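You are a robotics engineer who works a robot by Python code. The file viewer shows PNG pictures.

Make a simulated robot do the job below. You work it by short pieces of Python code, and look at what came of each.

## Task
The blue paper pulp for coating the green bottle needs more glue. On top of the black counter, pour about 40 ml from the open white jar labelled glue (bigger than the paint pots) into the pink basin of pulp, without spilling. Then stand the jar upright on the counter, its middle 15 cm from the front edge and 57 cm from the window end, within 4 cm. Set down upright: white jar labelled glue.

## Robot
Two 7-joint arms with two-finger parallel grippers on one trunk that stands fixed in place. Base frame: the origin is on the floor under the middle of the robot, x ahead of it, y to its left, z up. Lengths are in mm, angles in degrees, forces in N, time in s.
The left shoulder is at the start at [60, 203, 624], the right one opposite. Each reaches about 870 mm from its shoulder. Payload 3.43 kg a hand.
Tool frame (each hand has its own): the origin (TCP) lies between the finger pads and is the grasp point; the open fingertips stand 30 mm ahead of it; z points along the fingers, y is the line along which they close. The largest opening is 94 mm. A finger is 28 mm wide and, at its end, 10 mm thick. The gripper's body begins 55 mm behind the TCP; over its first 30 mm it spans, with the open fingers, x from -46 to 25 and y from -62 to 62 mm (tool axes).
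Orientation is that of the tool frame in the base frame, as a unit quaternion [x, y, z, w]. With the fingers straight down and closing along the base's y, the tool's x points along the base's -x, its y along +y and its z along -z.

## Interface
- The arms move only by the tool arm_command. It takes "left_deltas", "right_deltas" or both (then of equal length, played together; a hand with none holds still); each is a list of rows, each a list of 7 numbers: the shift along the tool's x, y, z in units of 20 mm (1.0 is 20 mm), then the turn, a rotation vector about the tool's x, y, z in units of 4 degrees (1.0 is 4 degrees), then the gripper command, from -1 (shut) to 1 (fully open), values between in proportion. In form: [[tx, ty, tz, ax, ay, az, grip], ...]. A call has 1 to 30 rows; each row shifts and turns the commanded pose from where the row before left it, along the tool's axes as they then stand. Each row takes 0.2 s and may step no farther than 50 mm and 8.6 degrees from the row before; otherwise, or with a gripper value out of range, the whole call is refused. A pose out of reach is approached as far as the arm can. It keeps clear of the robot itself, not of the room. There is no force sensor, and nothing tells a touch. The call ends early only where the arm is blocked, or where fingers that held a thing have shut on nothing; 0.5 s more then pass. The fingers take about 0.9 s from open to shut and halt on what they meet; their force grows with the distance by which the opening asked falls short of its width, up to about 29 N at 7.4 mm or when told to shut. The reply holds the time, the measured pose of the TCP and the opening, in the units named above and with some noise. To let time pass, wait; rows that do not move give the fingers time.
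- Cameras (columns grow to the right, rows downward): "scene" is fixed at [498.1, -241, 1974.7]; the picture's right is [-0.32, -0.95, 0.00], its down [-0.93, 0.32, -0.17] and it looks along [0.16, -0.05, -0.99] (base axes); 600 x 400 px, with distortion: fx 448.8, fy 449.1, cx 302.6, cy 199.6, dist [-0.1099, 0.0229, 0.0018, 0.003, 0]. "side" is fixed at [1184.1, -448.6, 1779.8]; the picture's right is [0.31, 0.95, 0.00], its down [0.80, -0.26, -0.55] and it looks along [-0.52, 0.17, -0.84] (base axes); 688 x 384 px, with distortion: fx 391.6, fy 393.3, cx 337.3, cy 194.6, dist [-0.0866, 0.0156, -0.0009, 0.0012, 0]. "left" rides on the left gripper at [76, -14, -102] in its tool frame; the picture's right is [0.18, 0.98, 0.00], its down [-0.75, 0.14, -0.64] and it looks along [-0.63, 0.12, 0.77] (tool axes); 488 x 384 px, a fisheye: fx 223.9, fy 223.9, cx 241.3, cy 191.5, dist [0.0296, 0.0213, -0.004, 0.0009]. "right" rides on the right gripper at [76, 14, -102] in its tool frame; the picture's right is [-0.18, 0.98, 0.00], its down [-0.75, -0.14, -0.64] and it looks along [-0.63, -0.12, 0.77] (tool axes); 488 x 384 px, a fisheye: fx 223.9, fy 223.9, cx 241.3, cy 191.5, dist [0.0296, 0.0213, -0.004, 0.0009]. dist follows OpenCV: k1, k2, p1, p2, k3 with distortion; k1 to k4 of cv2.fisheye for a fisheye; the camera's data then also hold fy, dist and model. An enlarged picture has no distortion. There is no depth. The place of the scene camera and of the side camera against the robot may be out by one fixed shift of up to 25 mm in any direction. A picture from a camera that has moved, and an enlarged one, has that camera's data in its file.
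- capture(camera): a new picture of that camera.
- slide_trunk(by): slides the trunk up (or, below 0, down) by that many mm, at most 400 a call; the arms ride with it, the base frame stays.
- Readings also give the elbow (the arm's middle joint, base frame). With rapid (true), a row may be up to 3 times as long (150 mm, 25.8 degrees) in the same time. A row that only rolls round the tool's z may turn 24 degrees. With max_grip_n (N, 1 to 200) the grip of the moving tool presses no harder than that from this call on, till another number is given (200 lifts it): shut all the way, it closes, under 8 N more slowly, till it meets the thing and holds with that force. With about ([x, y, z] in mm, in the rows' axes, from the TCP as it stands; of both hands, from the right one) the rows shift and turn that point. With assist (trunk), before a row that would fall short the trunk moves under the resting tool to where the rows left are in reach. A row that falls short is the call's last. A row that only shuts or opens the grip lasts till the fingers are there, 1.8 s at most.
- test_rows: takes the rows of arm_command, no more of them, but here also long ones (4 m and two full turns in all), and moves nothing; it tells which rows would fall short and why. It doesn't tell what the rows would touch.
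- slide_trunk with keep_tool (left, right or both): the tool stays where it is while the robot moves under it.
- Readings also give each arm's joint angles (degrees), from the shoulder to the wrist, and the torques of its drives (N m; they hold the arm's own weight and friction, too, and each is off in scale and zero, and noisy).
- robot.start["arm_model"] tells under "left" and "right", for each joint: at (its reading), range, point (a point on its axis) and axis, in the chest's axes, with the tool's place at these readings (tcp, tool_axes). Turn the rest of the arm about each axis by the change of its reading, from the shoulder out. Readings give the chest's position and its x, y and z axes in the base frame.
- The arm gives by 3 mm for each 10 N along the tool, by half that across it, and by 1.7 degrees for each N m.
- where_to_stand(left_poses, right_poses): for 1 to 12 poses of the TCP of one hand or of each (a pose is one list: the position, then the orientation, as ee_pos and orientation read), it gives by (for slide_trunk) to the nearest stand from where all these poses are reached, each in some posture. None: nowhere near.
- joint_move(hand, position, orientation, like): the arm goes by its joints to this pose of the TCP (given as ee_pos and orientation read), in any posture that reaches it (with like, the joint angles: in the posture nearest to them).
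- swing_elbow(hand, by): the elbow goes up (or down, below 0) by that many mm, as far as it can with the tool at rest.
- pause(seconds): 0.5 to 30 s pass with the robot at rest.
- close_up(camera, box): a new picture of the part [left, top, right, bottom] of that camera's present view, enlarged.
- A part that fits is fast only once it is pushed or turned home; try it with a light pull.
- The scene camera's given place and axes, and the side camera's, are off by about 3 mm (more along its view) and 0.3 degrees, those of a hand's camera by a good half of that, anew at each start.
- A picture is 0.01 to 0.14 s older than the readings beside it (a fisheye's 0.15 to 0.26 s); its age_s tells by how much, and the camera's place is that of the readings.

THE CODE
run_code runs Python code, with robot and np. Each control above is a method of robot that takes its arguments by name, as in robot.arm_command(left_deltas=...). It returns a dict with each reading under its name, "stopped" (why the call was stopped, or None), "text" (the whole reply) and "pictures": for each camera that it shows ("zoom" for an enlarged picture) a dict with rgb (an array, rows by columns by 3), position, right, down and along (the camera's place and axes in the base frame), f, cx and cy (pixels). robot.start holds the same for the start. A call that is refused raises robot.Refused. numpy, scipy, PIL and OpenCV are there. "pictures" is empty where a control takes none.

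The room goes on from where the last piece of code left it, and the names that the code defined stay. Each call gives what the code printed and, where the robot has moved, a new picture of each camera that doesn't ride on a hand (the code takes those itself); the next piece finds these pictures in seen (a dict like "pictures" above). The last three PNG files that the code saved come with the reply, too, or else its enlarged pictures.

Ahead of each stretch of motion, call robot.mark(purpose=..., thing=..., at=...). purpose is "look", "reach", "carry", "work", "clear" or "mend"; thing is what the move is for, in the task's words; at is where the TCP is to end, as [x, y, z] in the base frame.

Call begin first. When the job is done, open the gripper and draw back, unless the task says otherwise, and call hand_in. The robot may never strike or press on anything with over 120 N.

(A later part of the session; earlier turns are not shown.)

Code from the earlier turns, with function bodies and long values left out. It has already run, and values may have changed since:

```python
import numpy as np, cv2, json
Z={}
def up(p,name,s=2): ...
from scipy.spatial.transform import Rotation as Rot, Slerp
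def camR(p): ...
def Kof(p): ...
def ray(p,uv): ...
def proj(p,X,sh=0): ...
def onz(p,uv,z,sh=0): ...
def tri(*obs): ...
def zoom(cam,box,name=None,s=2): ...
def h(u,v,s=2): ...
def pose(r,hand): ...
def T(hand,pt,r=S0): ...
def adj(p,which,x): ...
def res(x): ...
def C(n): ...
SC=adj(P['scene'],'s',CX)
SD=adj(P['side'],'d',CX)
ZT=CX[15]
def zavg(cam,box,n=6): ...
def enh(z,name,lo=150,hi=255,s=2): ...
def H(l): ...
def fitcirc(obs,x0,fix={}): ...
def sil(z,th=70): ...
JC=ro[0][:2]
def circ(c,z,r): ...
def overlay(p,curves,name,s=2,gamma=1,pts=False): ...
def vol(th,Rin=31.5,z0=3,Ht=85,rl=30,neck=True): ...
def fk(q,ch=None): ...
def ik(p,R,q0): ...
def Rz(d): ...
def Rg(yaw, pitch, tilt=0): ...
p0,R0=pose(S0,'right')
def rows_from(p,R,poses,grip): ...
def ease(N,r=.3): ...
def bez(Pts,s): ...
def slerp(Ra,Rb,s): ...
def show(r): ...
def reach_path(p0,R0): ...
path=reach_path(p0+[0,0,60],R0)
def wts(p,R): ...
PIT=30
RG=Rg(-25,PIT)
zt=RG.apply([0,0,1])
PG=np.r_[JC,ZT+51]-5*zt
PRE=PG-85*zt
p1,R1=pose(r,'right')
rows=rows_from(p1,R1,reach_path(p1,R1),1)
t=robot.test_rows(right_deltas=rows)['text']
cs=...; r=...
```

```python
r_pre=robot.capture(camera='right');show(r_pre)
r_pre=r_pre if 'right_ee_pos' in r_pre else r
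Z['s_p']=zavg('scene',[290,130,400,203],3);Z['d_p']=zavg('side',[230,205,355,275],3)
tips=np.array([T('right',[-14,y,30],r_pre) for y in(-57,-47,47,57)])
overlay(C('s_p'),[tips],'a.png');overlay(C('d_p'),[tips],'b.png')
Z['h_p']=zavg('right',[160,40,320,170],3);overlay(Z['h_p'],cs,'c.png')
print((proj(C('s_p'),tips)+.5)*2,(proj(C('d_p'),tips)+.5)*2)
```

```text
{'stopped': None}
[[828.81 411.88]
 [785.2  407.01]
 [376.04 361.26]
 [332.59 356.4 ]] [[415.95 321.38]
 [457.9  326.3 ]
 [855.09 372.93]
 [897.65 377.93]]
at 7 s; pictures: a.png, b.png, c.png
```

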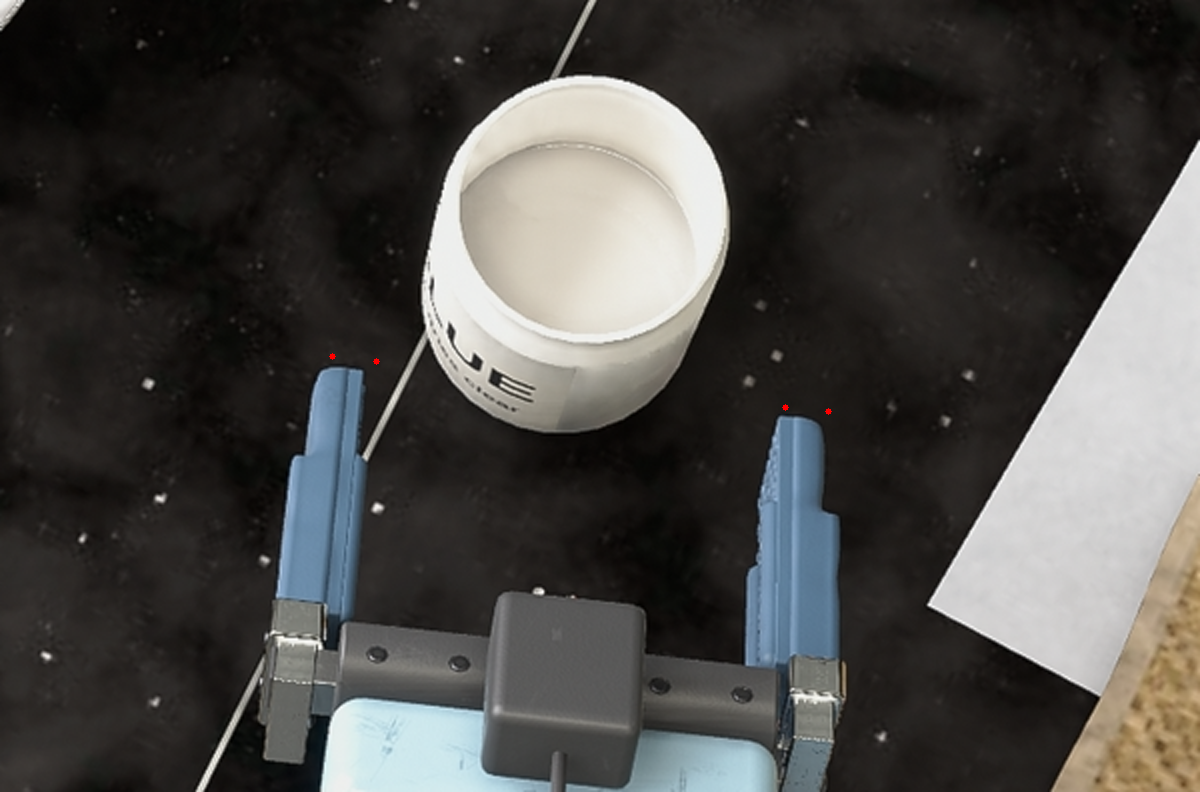

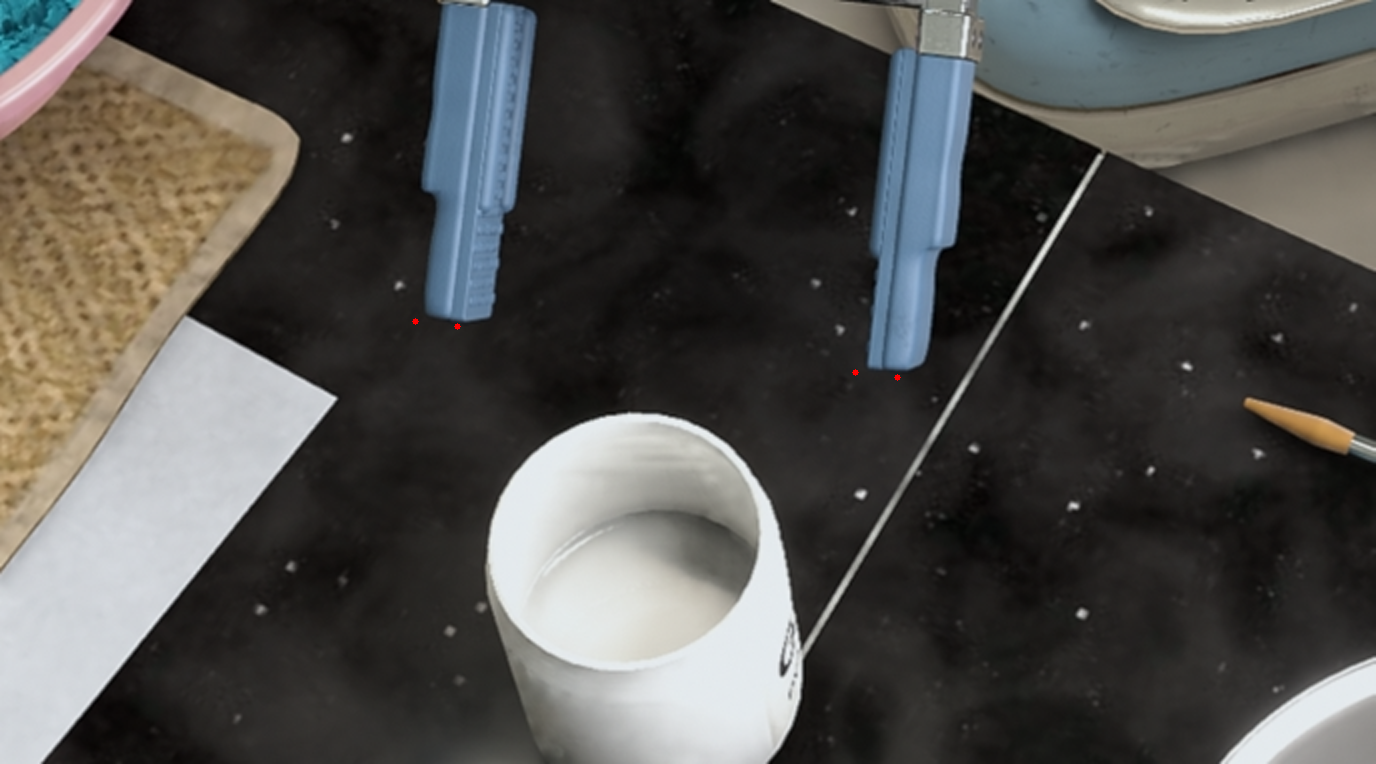

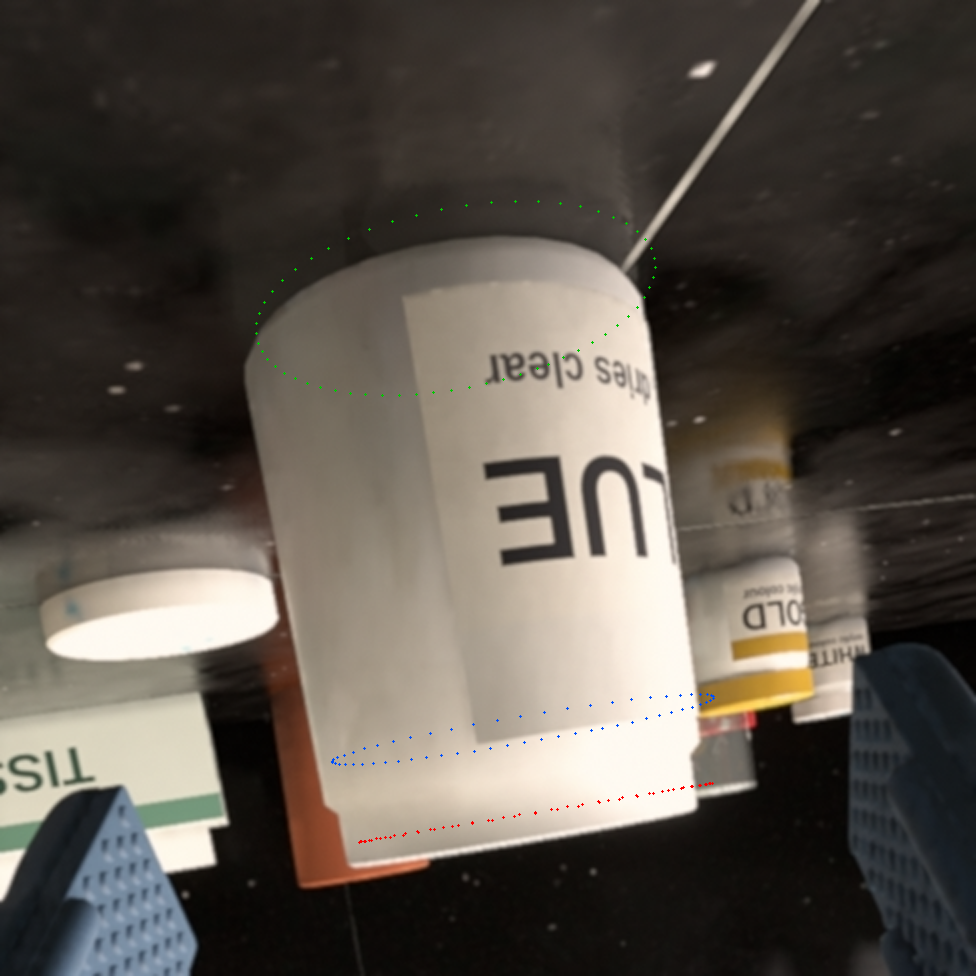

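```python
o=[tri((C('s_p'),h(*a_)),(C('d_p'),h(*b_)))[0]-t_ for a_,b_,t_ in [((780,414),(470,320),tips[1]),((364,369),(868,367),tips[2])]];print(o)
OFF=-np.mean(o,0);OFF[2]=2.5;print('robot frame = camera frame +',OFF)
JB=np.r_[JC,ZT]+OFF   # jar base in the robot's frame
PG=JB+[0,0,51]-5*zt
p1,R1=pose(r,'right')
robot.mark(purpose='reach',thing='white jar labelled glue',at=list(map(float,PG)))
ps=[(p1+(PG-p1)*s,slerp(R1,RG,s)) for s in ease(7,.45)]+[(PG,RG)]*2
r=robot.arm_command(right_deltas=rows_from(p1,R1,ps,[1]*8+[-1]),max_grip_n=22);show(r);print(PG)
r_grasp=r
Z['s_g']=zavg('scene',[311,133,374,175],4);Z['d_g']=zavg('side',[248,238,330,284],4);Z['h_g']=zavg('right',[120,40,380,260],2)
cs=[circ(JC,884.4,31.9)[::3],circ(JC,834.2,31.2)[::3]]
overlay(C('s_g'),cs,'a.png');overlay(C('d_g'),cs,'b.png');up(Z['h_g'],'c.png')
```

```text
[array([-1.01,  2.32, -0.43]), array([-0.74,  3.21, -0.74])]
robot frame = camera frame + [ 0.88 -2.76  2.5 ]
rows 9 max mm 18.0 max deg 0.0
{'t': 10.1, 'stopped': None, 'right_ee_pos': [768.8, -425.2, 858.7], 'right_orientation': [0.185, 0.846, -0.105, 0.489], 'right_finger_gap': 68.3, 'right_joint angles': [22.6, 40.1, 40.1, 51.0, -80.5, 47.4, 42.1], 'right_joint torques': [-5.54, -13.45, 4.4, -3.73, -0.18, -0.71, 0.07], 'right_elbow': [292.7, -352.8, 892.3], 'chest position': [1.1, -0.1, 687.1]}
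[ 770.09 -426.48  855.57]
at 10 s; pictures: scene, side, a.png, b.png, c.png
```

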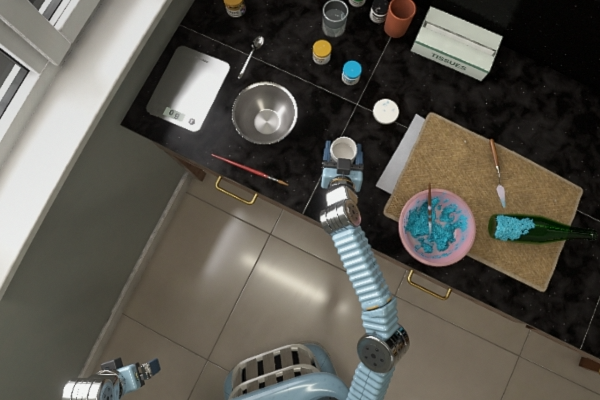

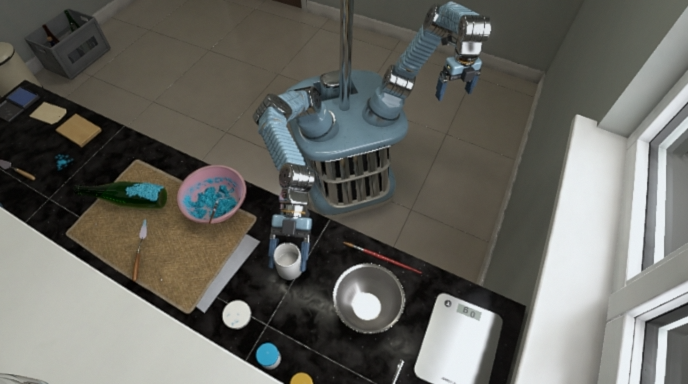

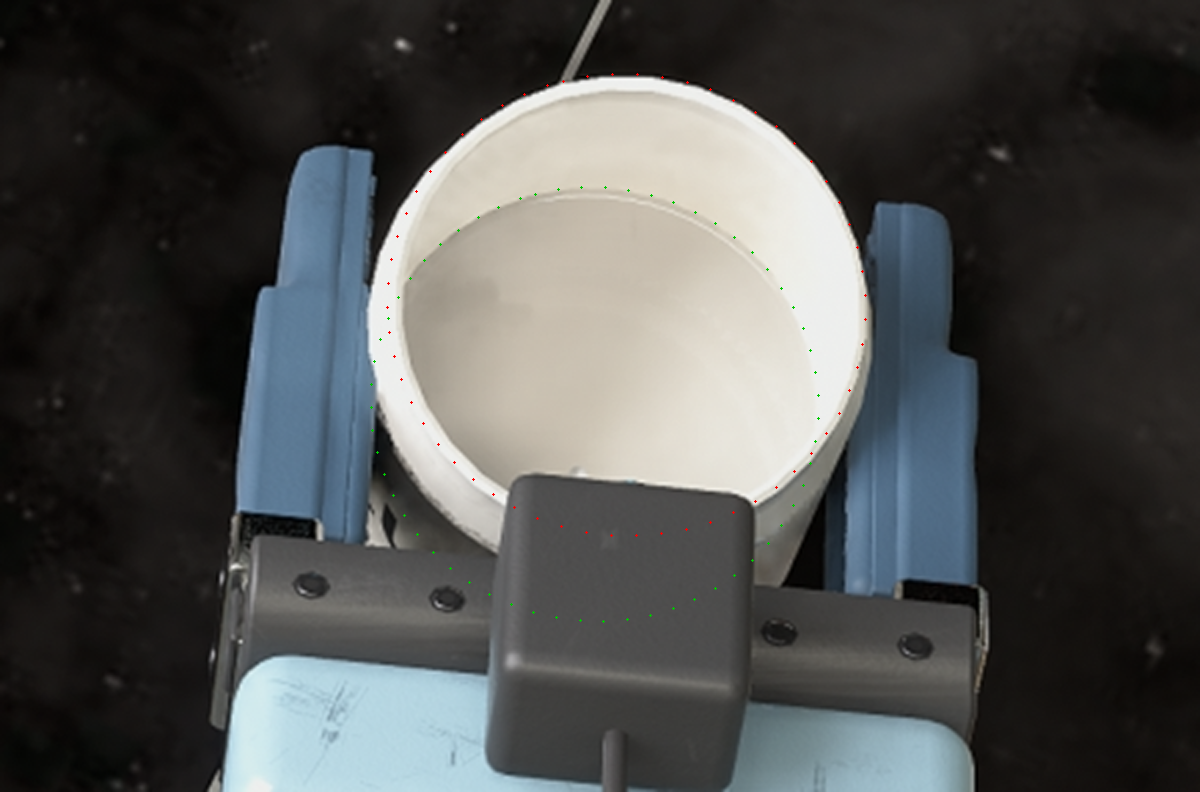

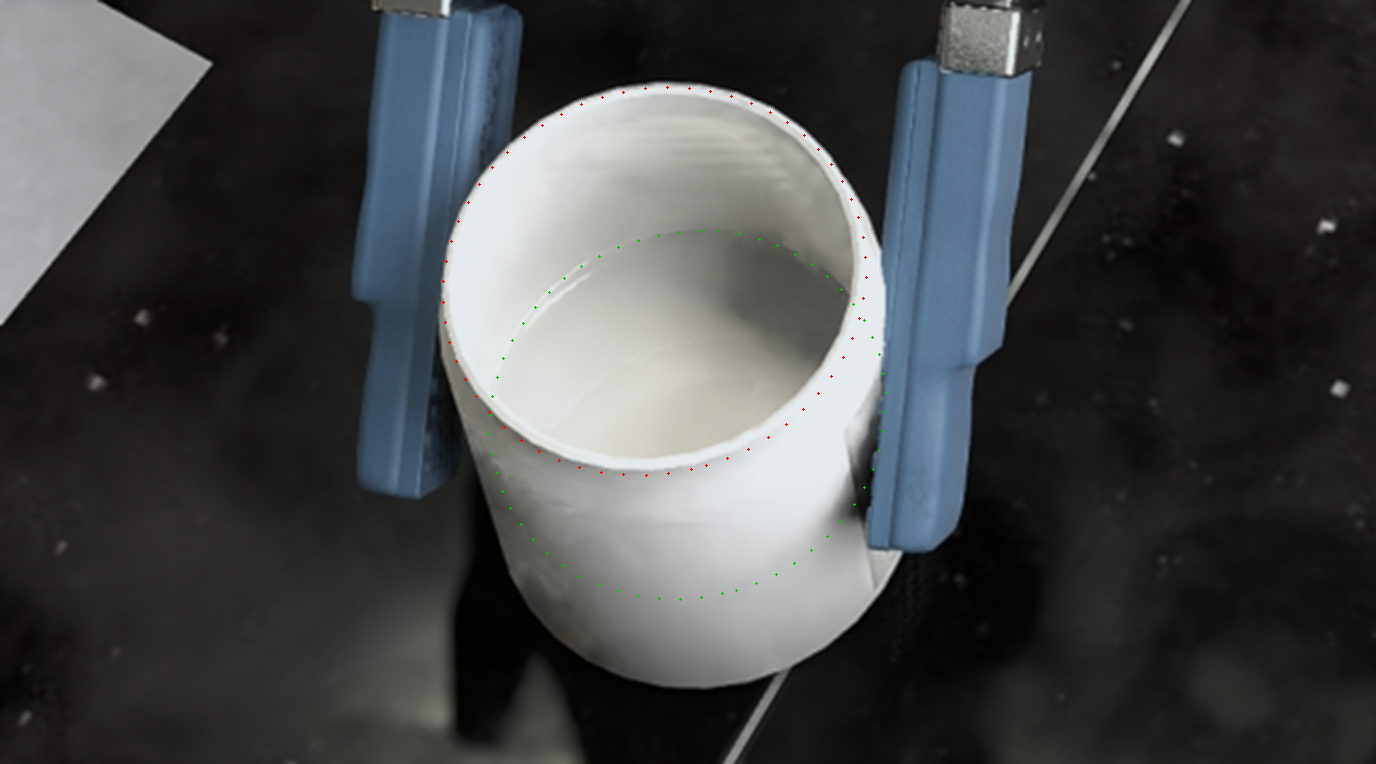

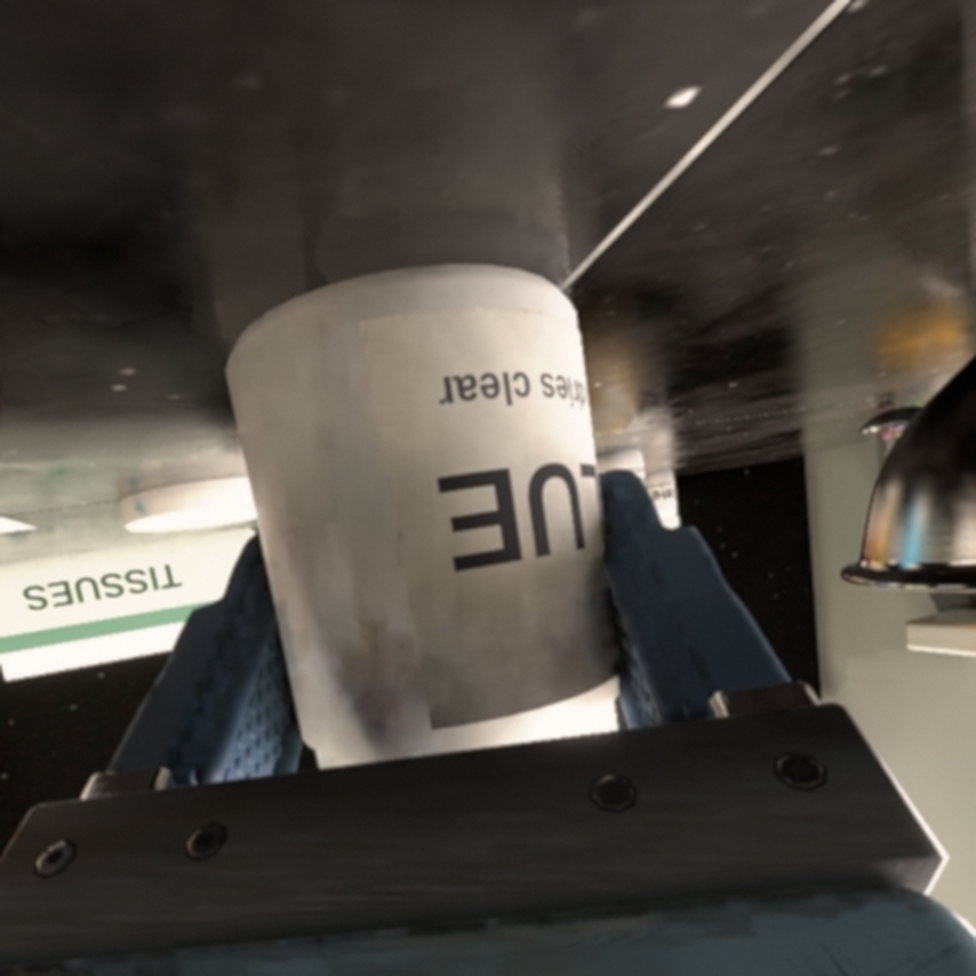

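```python
from scipy.spatial import cKDTree
pgm=(pose(r_grasp,'right')[0]+PG)/2
R_tj=RG.inv()*Rz(-25); t_tj=RG.inv().apply(JB-pgm); t_tj[1]=0; print(t_tj)
def jar2tool(X): return R_tj.apply(X)+t_tj
LIP=jar2tool([0,32,85.])
def box(x,y,z,st=4): return np.stack(np.meshgrid(*[np.linspace(u,v,max(2,int((v-u)/st)+1)) for u,v in(x,y,z)]),-1).reshape(-1,3)
parts={'jar':jar2tool(np.vstack([circ([0,0],z,34.2)[::3] for z in np.arange(0,86,4.)])),
'fing':np.vstack([box((-14,14),(34,50),(-70,30)),box((-14,14),(-50,-34),(-70,30))]),
'body':np.vstack([box((-25,25),(-52,52),(-105,-55)),box((-46,-25),(-15,15),(-90,-55))]),
'wrist':np.vstack([circ([0,0],z,38 if z>-150 else 62)[::3] for z in np.arange(-255,-104,5.)]),
'cam':box((60,105),(-6,34),(-132,-90))}
BC=np.array([515,-583.8])+OFF[:2]
obst=np.vstack([circ(BC,872,r_) for r_ in(89,93,98)]+[np.linspace([496,-573,814],[624,-598,888],60)+OFF,box((380,510),(-900,-715),(870,882))])
kd=cKDTree(obst)
def clear(p,R): return {k:round(float(kd.query(R.apply(v)+p)[0].min())) for k,v in parts.items()}
YP=-35
def pourpose(tl,xy=(523,-567)):
    R=Rg(YP,PIT,tl);z=np.interp(tl,[0,30,45,58,72],[975,962,944,928,918]);return np.r_[xy,z]-R.apply(LIP),R
for tl in(0,20,30,45,55,60,65,70,74): p,R=pourpose(tl);print(tl,p,clear(p,R))
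p1,R1=pose(r_grasp,'right');pe,Re=pourpose(52)
def sm(x): x=np.clip(x,0,1);return x*x*(3-2*x)
carry=[]
for i,s in enumerate(ease(26,.3)):
    p=bez([p1,p1+[-8,0,75],[680,-470,965],[530,-575,975],pe],s)
    carry.append((p,Rg(-25+(YP+25)*sm(s),PIT,52*sm((i+1-12)/14))));print(p,round(52*sm((i+1-12)/14)),clear(*carry[-1]))
rows=rows_from(p1,R1,carry,-1);print(robot.test_rows(right_deltas=rows)['text'])
```

```text
[45.1   0.   32.02]
0 [ 500.4  -590.24  945.06] {'jar': 43, 'fing': 53, 'body': 79, 'wrist': 95, 'cam': 51}
20 [ 495.63 -597.05  949.15] {'jar': 39, 'fing': 61, 'body': 66, 'wrist': 95, 'cam': 48}
30 [ 494.27 -598.99  952.08] {'jar': 41, 'fing': 60, 'body': 61, 'wrist': 93, 'cam': 49}
45 [ 493.63 -599.9   945.46] {'jar': 35, 'fing': 53, 'body': 44, 'wrist': 77, 'cam': 45}
55 [ 494.16 -599.15  940.74] {'jar': 31, 'fing': 41, 'body': 33, 'wrist': 64, 'cam': 42}
60 [ 494.71 -598.37  939.32] {'jar': 31, 'fing': 36, 'body': 29, 'wrist': 59, 'cam': 40}
65 [ 495.44 -597.33  939.35] {'jar': 31, 'fing': 33, 'body': 26, 'wrist': 54, 'cam': 40}
70 [ 496.34 -596.04  939.26] {'jar': 32, 'fing': 29, 'body': 23, 'wrist': 50, 'cam': 39}
74 [ 497.19 -594.82  940.51] {'jar': 34, 'fing': 28, 'body': 23, 'wrist': 47, 'cam': 40}
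[ 768.63 -425.21  860.18] 0 {'jar': 170, 'fing': 126, 'body': 113, 'wrist': 108, 'cam': 149}
[ 768.01 -425.3   864.47] 0 {'jar': 170, 'fing': 126, 'body': 113, 'wrist': 109, 'cam': 149}
[ 766.6  -425.71  871.2 ] 0 {'jar': 169, 'fing': 126, 'body': 114, 'wrist': 111, 'cam': 148}
[ 763.94 -426.74  879.79] 0 {'jar': 166, 'fing': 125, 'body': 114, 'wrist': 114, 'cam': 146}
[ 759.55 -428.75  889.57] 0 {'jar': 161, 'fing': 123, 'body': 114, 'wrist': 116, 'cam': 143}
[ 753.05 -432.04  899.83] 0 {'jar': 154, 'fing': 121, 'body': 113, 'wrist': 118, 'cam': 138}
[ 744.28 -436.78  909.92] 0 {'jar': 144, 'fing': 117, 'body': 109, 'wrist': 119, 'cam': 131}
[ 733.41 -442.94  919.32] 0 {'jar': 131, 'fing': 112, 'body': 104, 'wrist': 120, 'cam': 122}
[ 720.8  -450.35  927.72] 0 {'jar': 116, 'fing': 106, 'body': 97, 'wrist': 120, 'cam': 112}
[ 706.63 -458.9   935.13] 0 {'jar': 100, 'fing': 97, 'body': 91, 'wrist': 120, 'cam': 101}
[ 691.07 -468.51  941.57] 0 {'jar': 83, 'fing': 88, 'body': 87, 'wrist': 117, 'cam': 90}
[ 674.32 -479.03  947.06] 0 {'jar': 65, 'fing': 77, 'body': 84, 'wrist': 114, 'cam': 79}
[ 656.62 -490.34  951.6 ] 1 {'jar': 47, 'fing': 67, 'body': 86, 'wrist': 112, 'cam': 69}
[ 638.22 -502.26  955.22] 3 {'jar': 34, 'fing': 60, 'body': 91, 'wrist': 111, 'cam': 59}
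[ 619.39 -514.61  957.89] 6 {'jar': 33, 'fing': 58, 'body': 93, 'wrist': 110, 'cam': 53}
[ 600.44 -527.16  959.62] 10 {'jar': 31, 'fing': 64, 'body': 92, 'wrist': 109, 'cam': 49}
[ 581.7  -539.69  960.39] 15 {'jar': 26, 'fing': 55, 'body': 86, 'wrist': 108, 'cam': 49}
[ 563.52 -551.95  960.18] 20 {'jar': 29, 'fing': 45, 'body': 77, 'wrist': 105, 'cam': 46}
[ 546.32 -563.63  958.96] 26 {'jar': 37, 'fing': 43, 'body': 69, 'wrist': 101, 'cam': 42}
[ 530.94 -574.13  956.8 ] 32 {'jar': 42, 'fing': 50, 'body': 63, 'wrist': 96, 'cam': 40}
[ 518.15 -582.89  953.91] 37 {'jar': 50, 'fing': 52, 'body': 56, 'wrist': 90, 'cam': 41}
[ 508.31 -589.64  950.62] 42 {'jar': 50, 'fing': 51, 'body': 51, 'wrist': 84, 'cam': 43}
[ 501.39 -594.39  947.38] 46 {'jar': 42, 'fing': 52, 'body': 45, 'wrist': 78, 'cam': 43}
[ 497.   -597.39  944.64] 49 {'jar': 37, 'fing': 49, 'body': 41, 'wrist': 73, 'cam': 43}
[ 494.65 -598.99  942.81] 51 {'jar': 33, 'fing': 46, 'body': 38, 'wrist': 70, 'cam': 43}
[ 493.92 -599.49  942.17] 52 {'jar': 32, 'fing': 45, 'body': 37, 'wrist': 68, 'cam': 43}
rows 26 max mm 22.8 max deg 5.6
every row is in reach
at 10 s; pictures: scene, side
```

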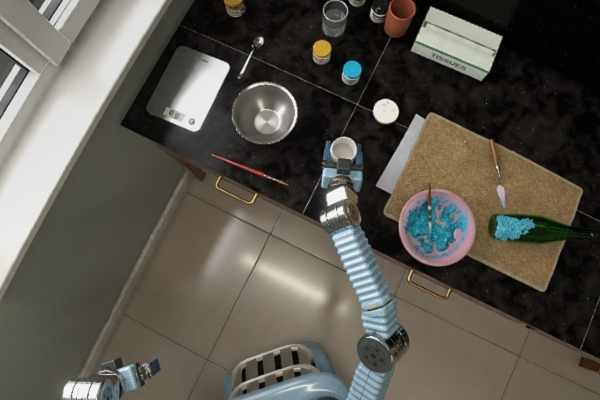

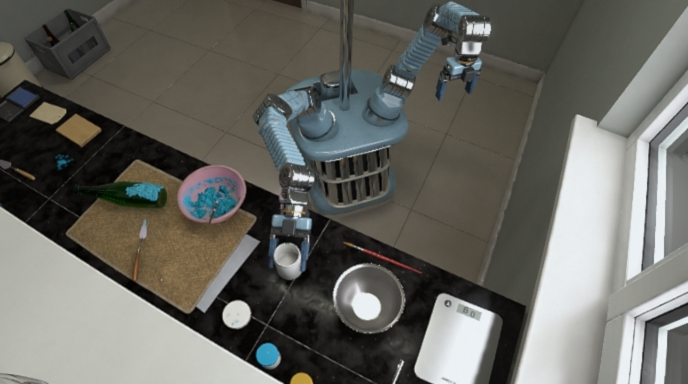

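```python
robot.mark(purpose='carry',thing='white jar labelled glue',at=list(map(float,pe)))
r=robot.arm_command(right_deltas=rows);show(r);print(pe,Re.as_quat())
cur=(pe,Re)
def jarpts(X,r): p,R=pose(r,'right');return R.apply(jar2tool(X))+p-OFF
def tilt_of(r): return np.degrees(np.arccos((pose(r,'right')[1]*R_tj).apply([0,0,1])[2]))
print('tilt',tilt_of(r),'lip',jarpts([0,32,85.],r))
def look(tag,r,n=3,ws=75,wd=100):
    c=jarpts([0,10,75.],r);u=proj(SC,c)[0].round();v=proj(SD,c)[0].round()
    Z['s_'+tag]=zavg('scene',[int(u[0]-ws/2),int(u[1]-ws/3),int(u[0]+ws/2),int(u[1]+ws/3)],n)
    Z['d_'+tag]=zavg('side',[int(v[0]-wd/2),int(v[1]-wd*.28),int(v[0]+wd/2),int(v[1]+wd*.28)],n)
    Z['h_'+tag]=zavg('right',[120,40,380,260],1)
    cs=[jarpts(circ([0,0],85,31.9)[::6],r)]
    overlay(C('s_'+tag),cs,'a.png');overlay(C('d_'+tag),cs,'b.png');up(Z['h_'+tag],'c.png')
look('52',r);r52=r
```

```text
{'t': 15.8, 'stopped': None, 'right_ee_pos': [491.8, -598.0, 941.3], 'right_orientation': [0.025, 0.808, -0.499, 0.313], 'right_finger_gap': 68.3, 'right_joint angles': [51.8, -1.3, 33.6, 92.2, -90.2, 43.0, 25.4], 'right_joint torques': [-2.9, -9.77, 2.96, -6.79, -0.81, -0.2, -0.01], 'right_elbow': [89.7, -326.3, 1008.8], 'chest position': [0.6, -0.3, 688.5]}
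[ 493.92 -599.49  942.17] [ 0.03  0.81 -0.5   0.31]
tilt 52.220216409630616 lip [ 520.07 -562.84  931.85]
at 16 s; pictures: scene, side, a.png, b.png, c.png
```

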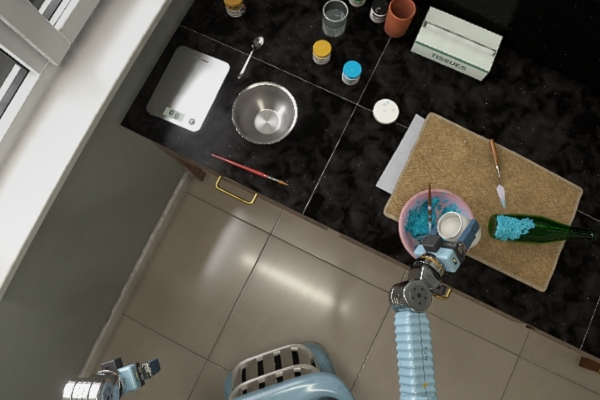

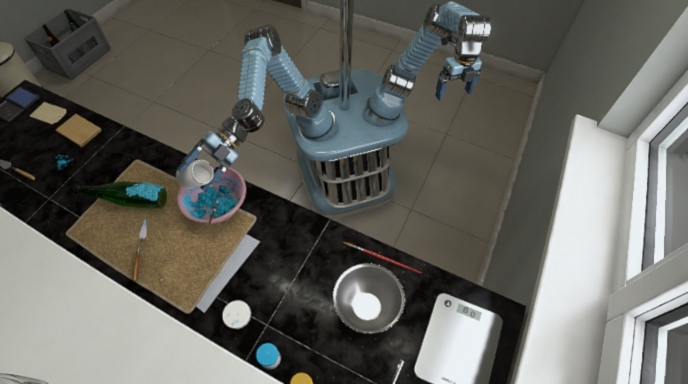

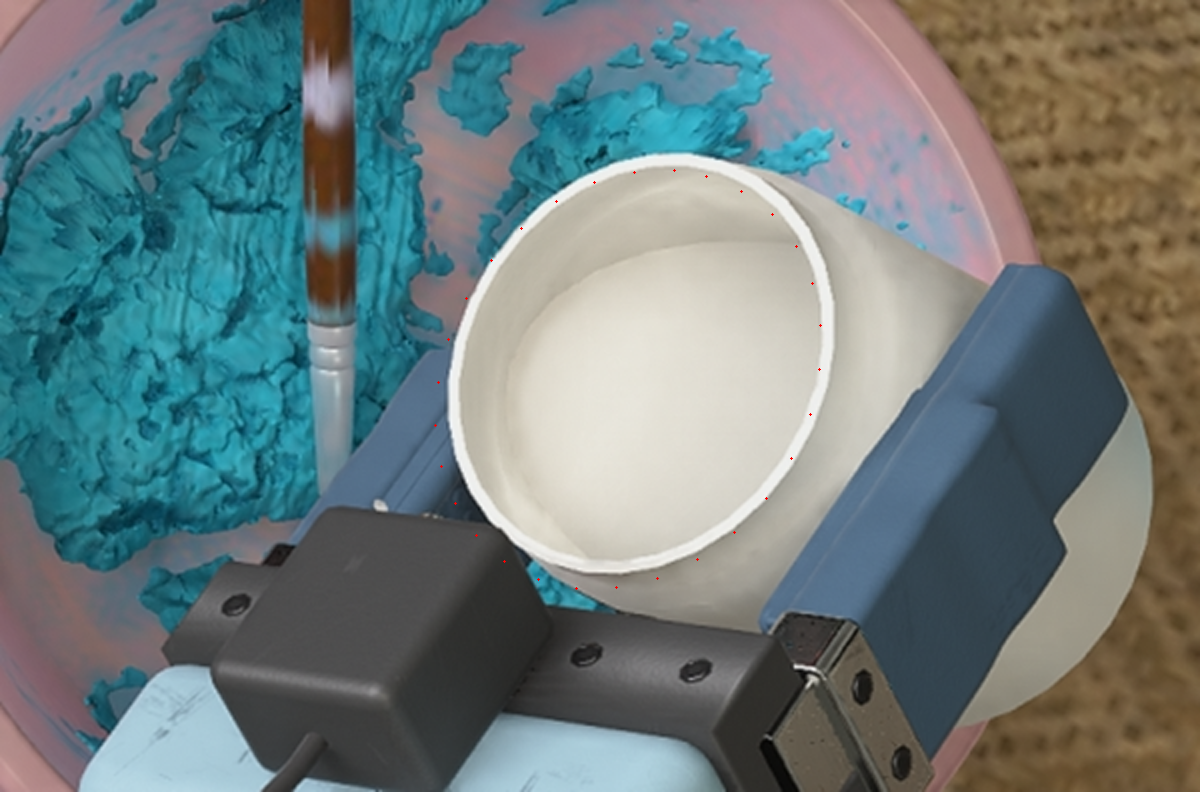

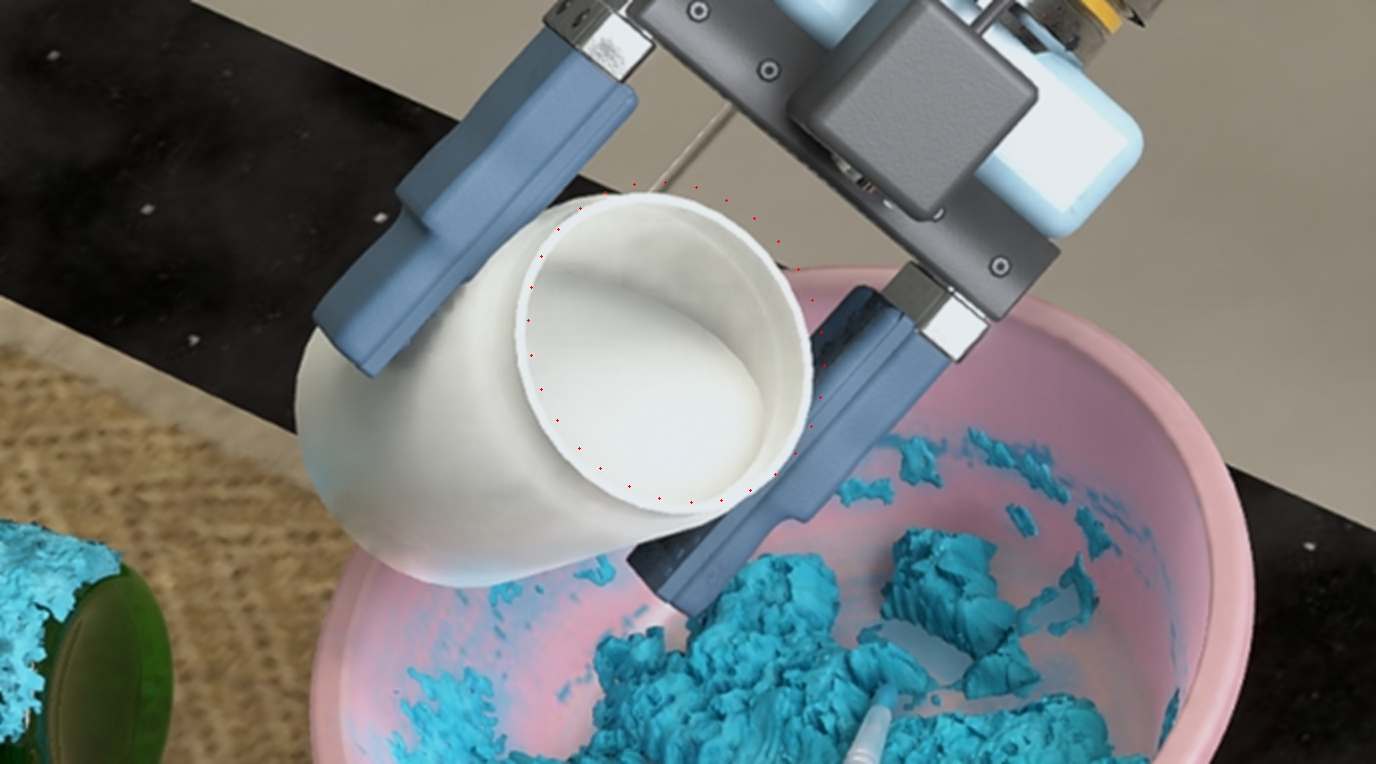

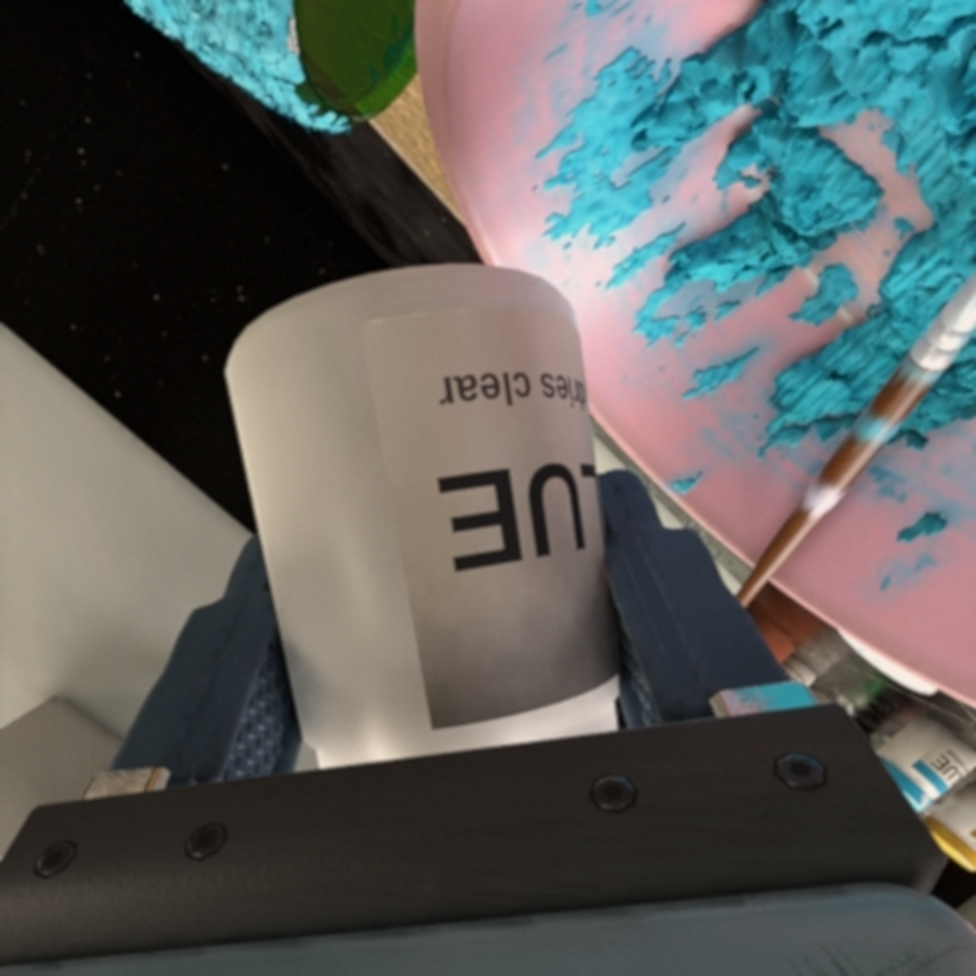

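```python
from scipy.ndimage import map_coordinates, gaussian_filter
from scipy.optimize import minimize
def rimfit(tag,r):
    p,R=pose(r,'right');Rj=R*R_tj;c0=jarpts([0,0,85.],r);ims=[(C(k+tag),Z[k+tag]['avg'].min(2)) for k in('s_','d_')]
    x=np.zeros(5)
    def PR(x): return c0+x[:3],Rj*Rot.from_rotvec(np.radians([x[3],x[4],0]))
    for sg,dr in((6,5),(3,3),(1.2,1.9)):
        G=[(p_,gaussian_filter(g,sg)) for p_,g in ims]
        def f(x):
            c,Rr=PR(x);s=0
            for p_,g in G:
                v=[map_coordinates(g,proj(p_,Rr.apply(circ([0,0],0,rr))+c)[:,::-1].T,order=1,mode='nearest') for rr in(31-dr,31,31+dr)]
                s+=np.minimum(v[1]-v[0],v[1]-v[2]).clip(-20,25).mean()
            return -s+(0.05 if sg>2 else 0)*(x[3]**2+x[4]**2)
        x=minimize(f,x,method='Nelder-Mead',options=dict(initial_simplex=np.vstack([x,x+np.eye(5)*sg/3]),maxiter=1500)).x
    c,Rr=PR(x);print('rim fit',x,'tilt',round(np.degrees(np.arccos(Rr.apply([0,0,1])[2])),2));return c,Rr
c52,Rj52=rimfit('52',r52)
def level_curve(c,Rr,dz,rin=32):
    zl=(c+Rr.apply([0,30,0]))[2]+dz;B=Rr.apply(circ([0,0],0,rin))+c;u=Rr.apply([0,0,1]);t=(zl-B[:,2])/u[2]
    return (B+t[:,None]*u)[(t<0)&(t>-83)]
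def wall_z(p,uv,c,Rr,rin=32):
    d=Rr.inv().apply(ray(p,uv));o=Rr.inv().apply(p['position']-c)
    A=(d[:,:2]**2).sum(1);B=d[:,:2]@o[:2];Cc=o[:2]@o[:2]-rin**2;t=(-B+np.sqrt(B*B-A*Cc))/A
    X=o+t[:,None]*d;return Rr.apply(X-[0,30,0])[:,2],X[:,2]+85
for rin in(31,32):
    print(wall_z(C('s_52'),H([(790,241),(700,242),(620,263),(560,298),(520,345),(507,395),(530,485),(585,552)]),c52,Rj52,rin))
    print(wall_z(C('d_52'),H([(620,286),(680,312),(735,355),(763,410),(750,470)]),c52,Rj52,rin))
overlay(C('s_52'),[Rj52.apply(circ([0,0],0,31)[::4])+c52],'a.png',gamma=3);overlay(C('d_52'),[Rj52.apply(circ([0,0],0,31)[::4])+c52],'b.png',gamma=3)
```

```text
rim fit [ 1.67  0.76 10.53 -1.67  0.74] tilt 53.89
(array([-3.93, -5.66, -7.14, -7.79, -7.76, -7.64, -6.86, -6.46]), array([48.17, 57.05, 64.41, 69.73, 72.92, 72.99, 68.26, 60.29]))
code21:24: RuntimeWarning: invalid value encountered in sqrt
  A=(d[:,:2]**2).sum(1);B=d[:,:2]@o[:2];Cc=o[:2]@o[:2]-rin**2;t=(-B+np.sqrt(B*B-A*Cc))/A
(array([-19.69, -16.32, -12.59,  -7.17,    nan]), array([25.58, 41.44, 58.42, 74.01,   nan]))
(array([-6.47, -7.53, -8.71, -9.26, -9.25, -9.25, -9.03, -9.8 ]), array([46.06, 55.52, 63.14, 68.54, 71.73, 71.7 , 66.51, 57.56]))
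(array([-21.12, -17.7 , -14.06,  -9.13,    nan]), array([23.98, 39.92, 56.82, 71.89,   nan]))
at 16 s; pictures: a.png, b.png
```

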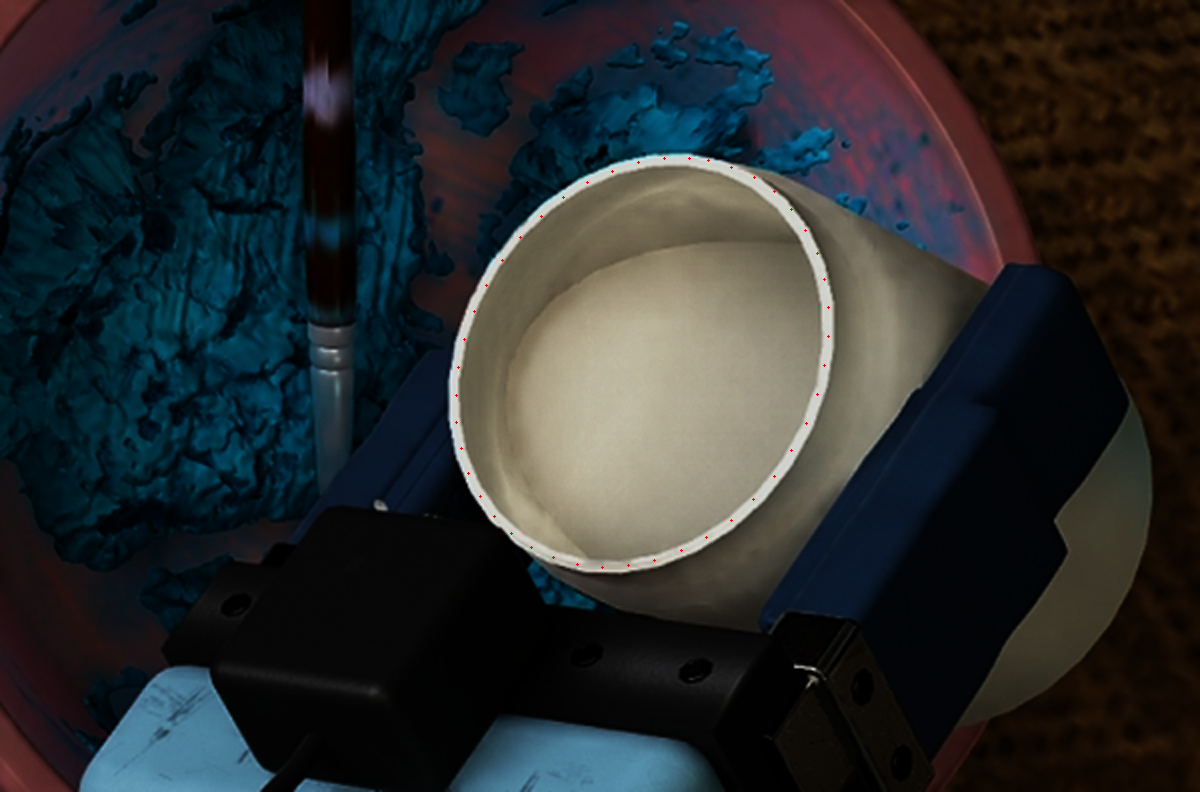

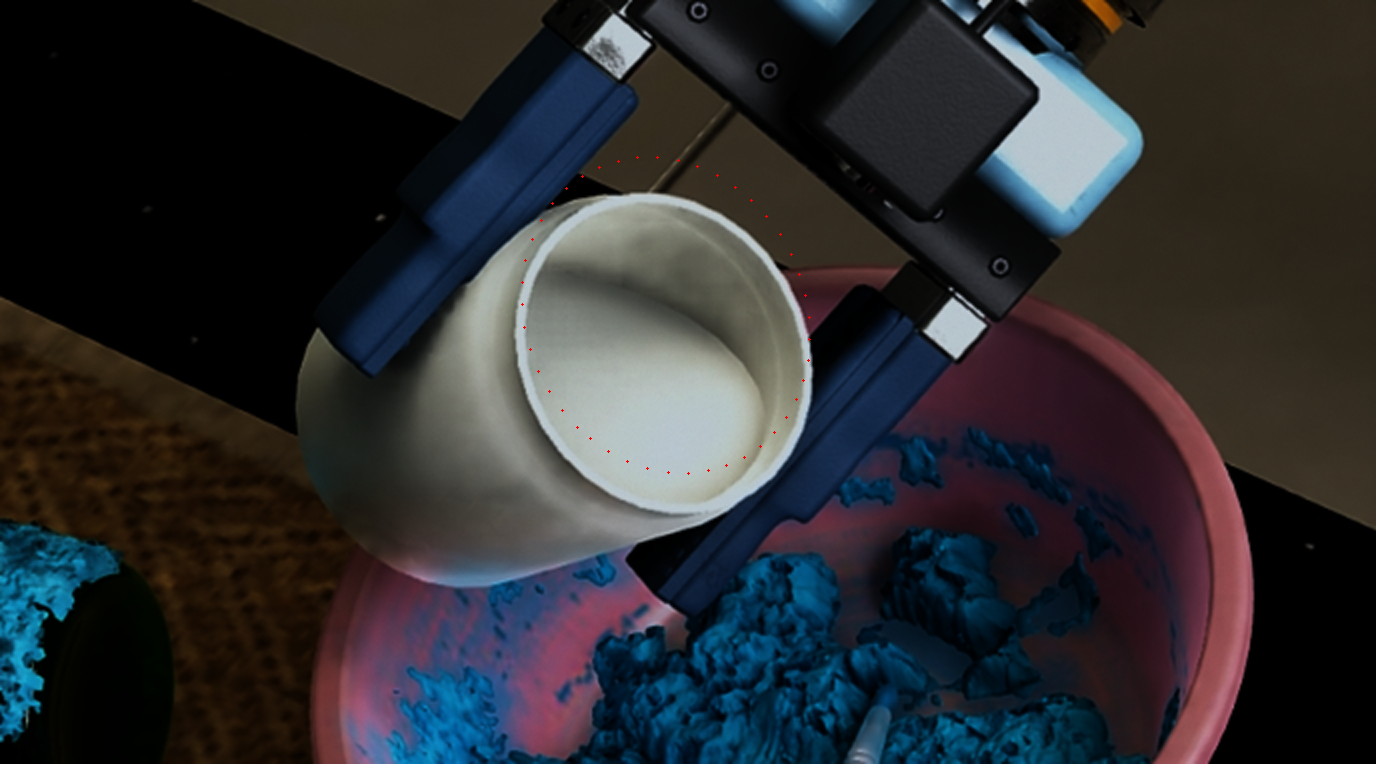

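```python
import itertools
def rimfit(tag,r):
    p,R=pose(r,'right');Rj=R*R_tj;c0=jarpts([0,0,85.],r);ims=[(C(k+tag),Z[k+tag]['avg'].min(2)) for k in('s_','d_')]
    def PR(x): return c0+x[:3],Rj*Rot.from_rotvec(np.radians([x[3],x[4],0]))
    G=[(p_,gaussian_filter(g,1.2)) for p_,g in ims];dr=1.8
    def f(x):
        c,Rr=PR(x);s=0
        for p_,g in G:
            v=[map_coordinates(g,proj(p_,Rr.apply(circ([0,0],0,rr))+c)[:,::-1].T,order=1,mode='nearest') for rr in(31-dr,31,31+dr)]
            s+=np.minimum(v[1]-v[0],v[1]-v[2]).clip(0,40).mean()
        return -s
    x=min((np.array([2+i,-2.5+j,k,0,0.]) for i,j,k in itertools.product(range(-4,5),repeat=3)),key=f)
    x=minimize(f,x,method='Nelder-Mead',options=dict(initial_simplex=np.vstack([x,x+np.eye(5)*.5]),maxiter=1500)).x
    c,Rr=PR(x);print('rim fit',x,'tilt',round(np.degrees(np.arccos(Rr.apply([0,0,1])[2])),2));return c,Rr
c52,Rj52=rimfit('52',r52)
for RR in (Rj52,pose(r52,'right')[1]*R_tj):
  for rin in(31,31.5,32):
    print(rin,wall_z(C('s_52'),H([(790,241),(700,242),(620,263),(560,298),(520,345),(507,395),(530,485),(585,552)]),c52,RR,rin)[0],wall_z(C('d_52'),H([(620,286),(680,312),(735,355),(763,410),(750,470)]),c52,RR,rin)[0])
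def vol2(th,dz=0,Rin=32,z0=3,neck=75,Ht=85,rl=30):
    g=np.arange(-33,33,.2)+.1;zz=np.arange(z0,Ht,.2)+.1
    X,Zz=np.meshgrid(g,zz);r_=np.interp(Zz,[0,neck-1,neck+1,85],[Rin,Rin,rl,rl])
    w=2*np.sqrt(np.clip(r_*r_-X*X,0,None));t=np.radians(th)
    return (w*((Zz-Ht)*np.cos(t)-(X-rl)*np.sin(t)<dz)).sum()*.04/1000
for dz in(-7,-8,-9,-10): print(dz,[round(vol2(52.2,dz,Rin=R_,z0=z0),1) for R_,z0 in((32,2),(32,3),(32,5),(31.3,3))])
overlay(C('s_52'),[Rj52.apply(circ([0,0],0,31)[::4])+c52],'a.png',gamma=3);overlay(C('d_52'),[Rj52.apply(circ([0,0],0,31)[::4])+c52],'b.png',gamma=3)
```

```text
rim fit [ 1.73 -2.82 -0.39 -0.63 -0.92] tilt 52.86
31 [-6.98 -7.63 -8.48 -8.77 -8.51 -8.26 -7.06 -5.29] [-6.46 -7.05 -7.66 -7.97 -6.67]
31.5 [-8.32 -8.61 -9.3  -9.53 -9.27 -9.08 -8.19 -7.19] [-7.23 -7.74 -8.35 -8.77 -7.97]
32 [ -9.61  -9.58 -10.12 -10.29 -10.04  -9.91  -9.29  -8.95] [-8.   -8.44 -9.03 -9.56 -9.22]
31 [-5.79 -7.37 -8.61 -9.07 -8.89 -8.75 -7.97 -7.35] [-7.93 -8.23 -8.52 -8.58 -7.13]
31.5 [-7.17 -8.35 -9.44 -9.83 -9.67 -9.58 -9.12 -9.21] [-8.73 -8.94 -9.22 -9.4  -8.47]
32 [ -8.5   -9.33 -10.25 -10.6  -10.44 -10.42 -10.24 -10.96] [ -9.52  -9.65  -9.92 -10.21  -9.76]
-7 [np.float64(106.4), np.float64(103.4), np.float64(97.4), np.float64(98.8)]
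-8 [np.float64(101.5), np.float64(98.5), np.float64(92.7), np.float64(94.1)]
-9 [np.float64(96.7), np.float64(93.7), np.float64(88.0), np.float64(89.4)]
-10 [np.float64(91.9), np.float64(89.0), np.float64(83.4), np.float64(84.9)]
at 16 s; pictures: a.png, b.png
```

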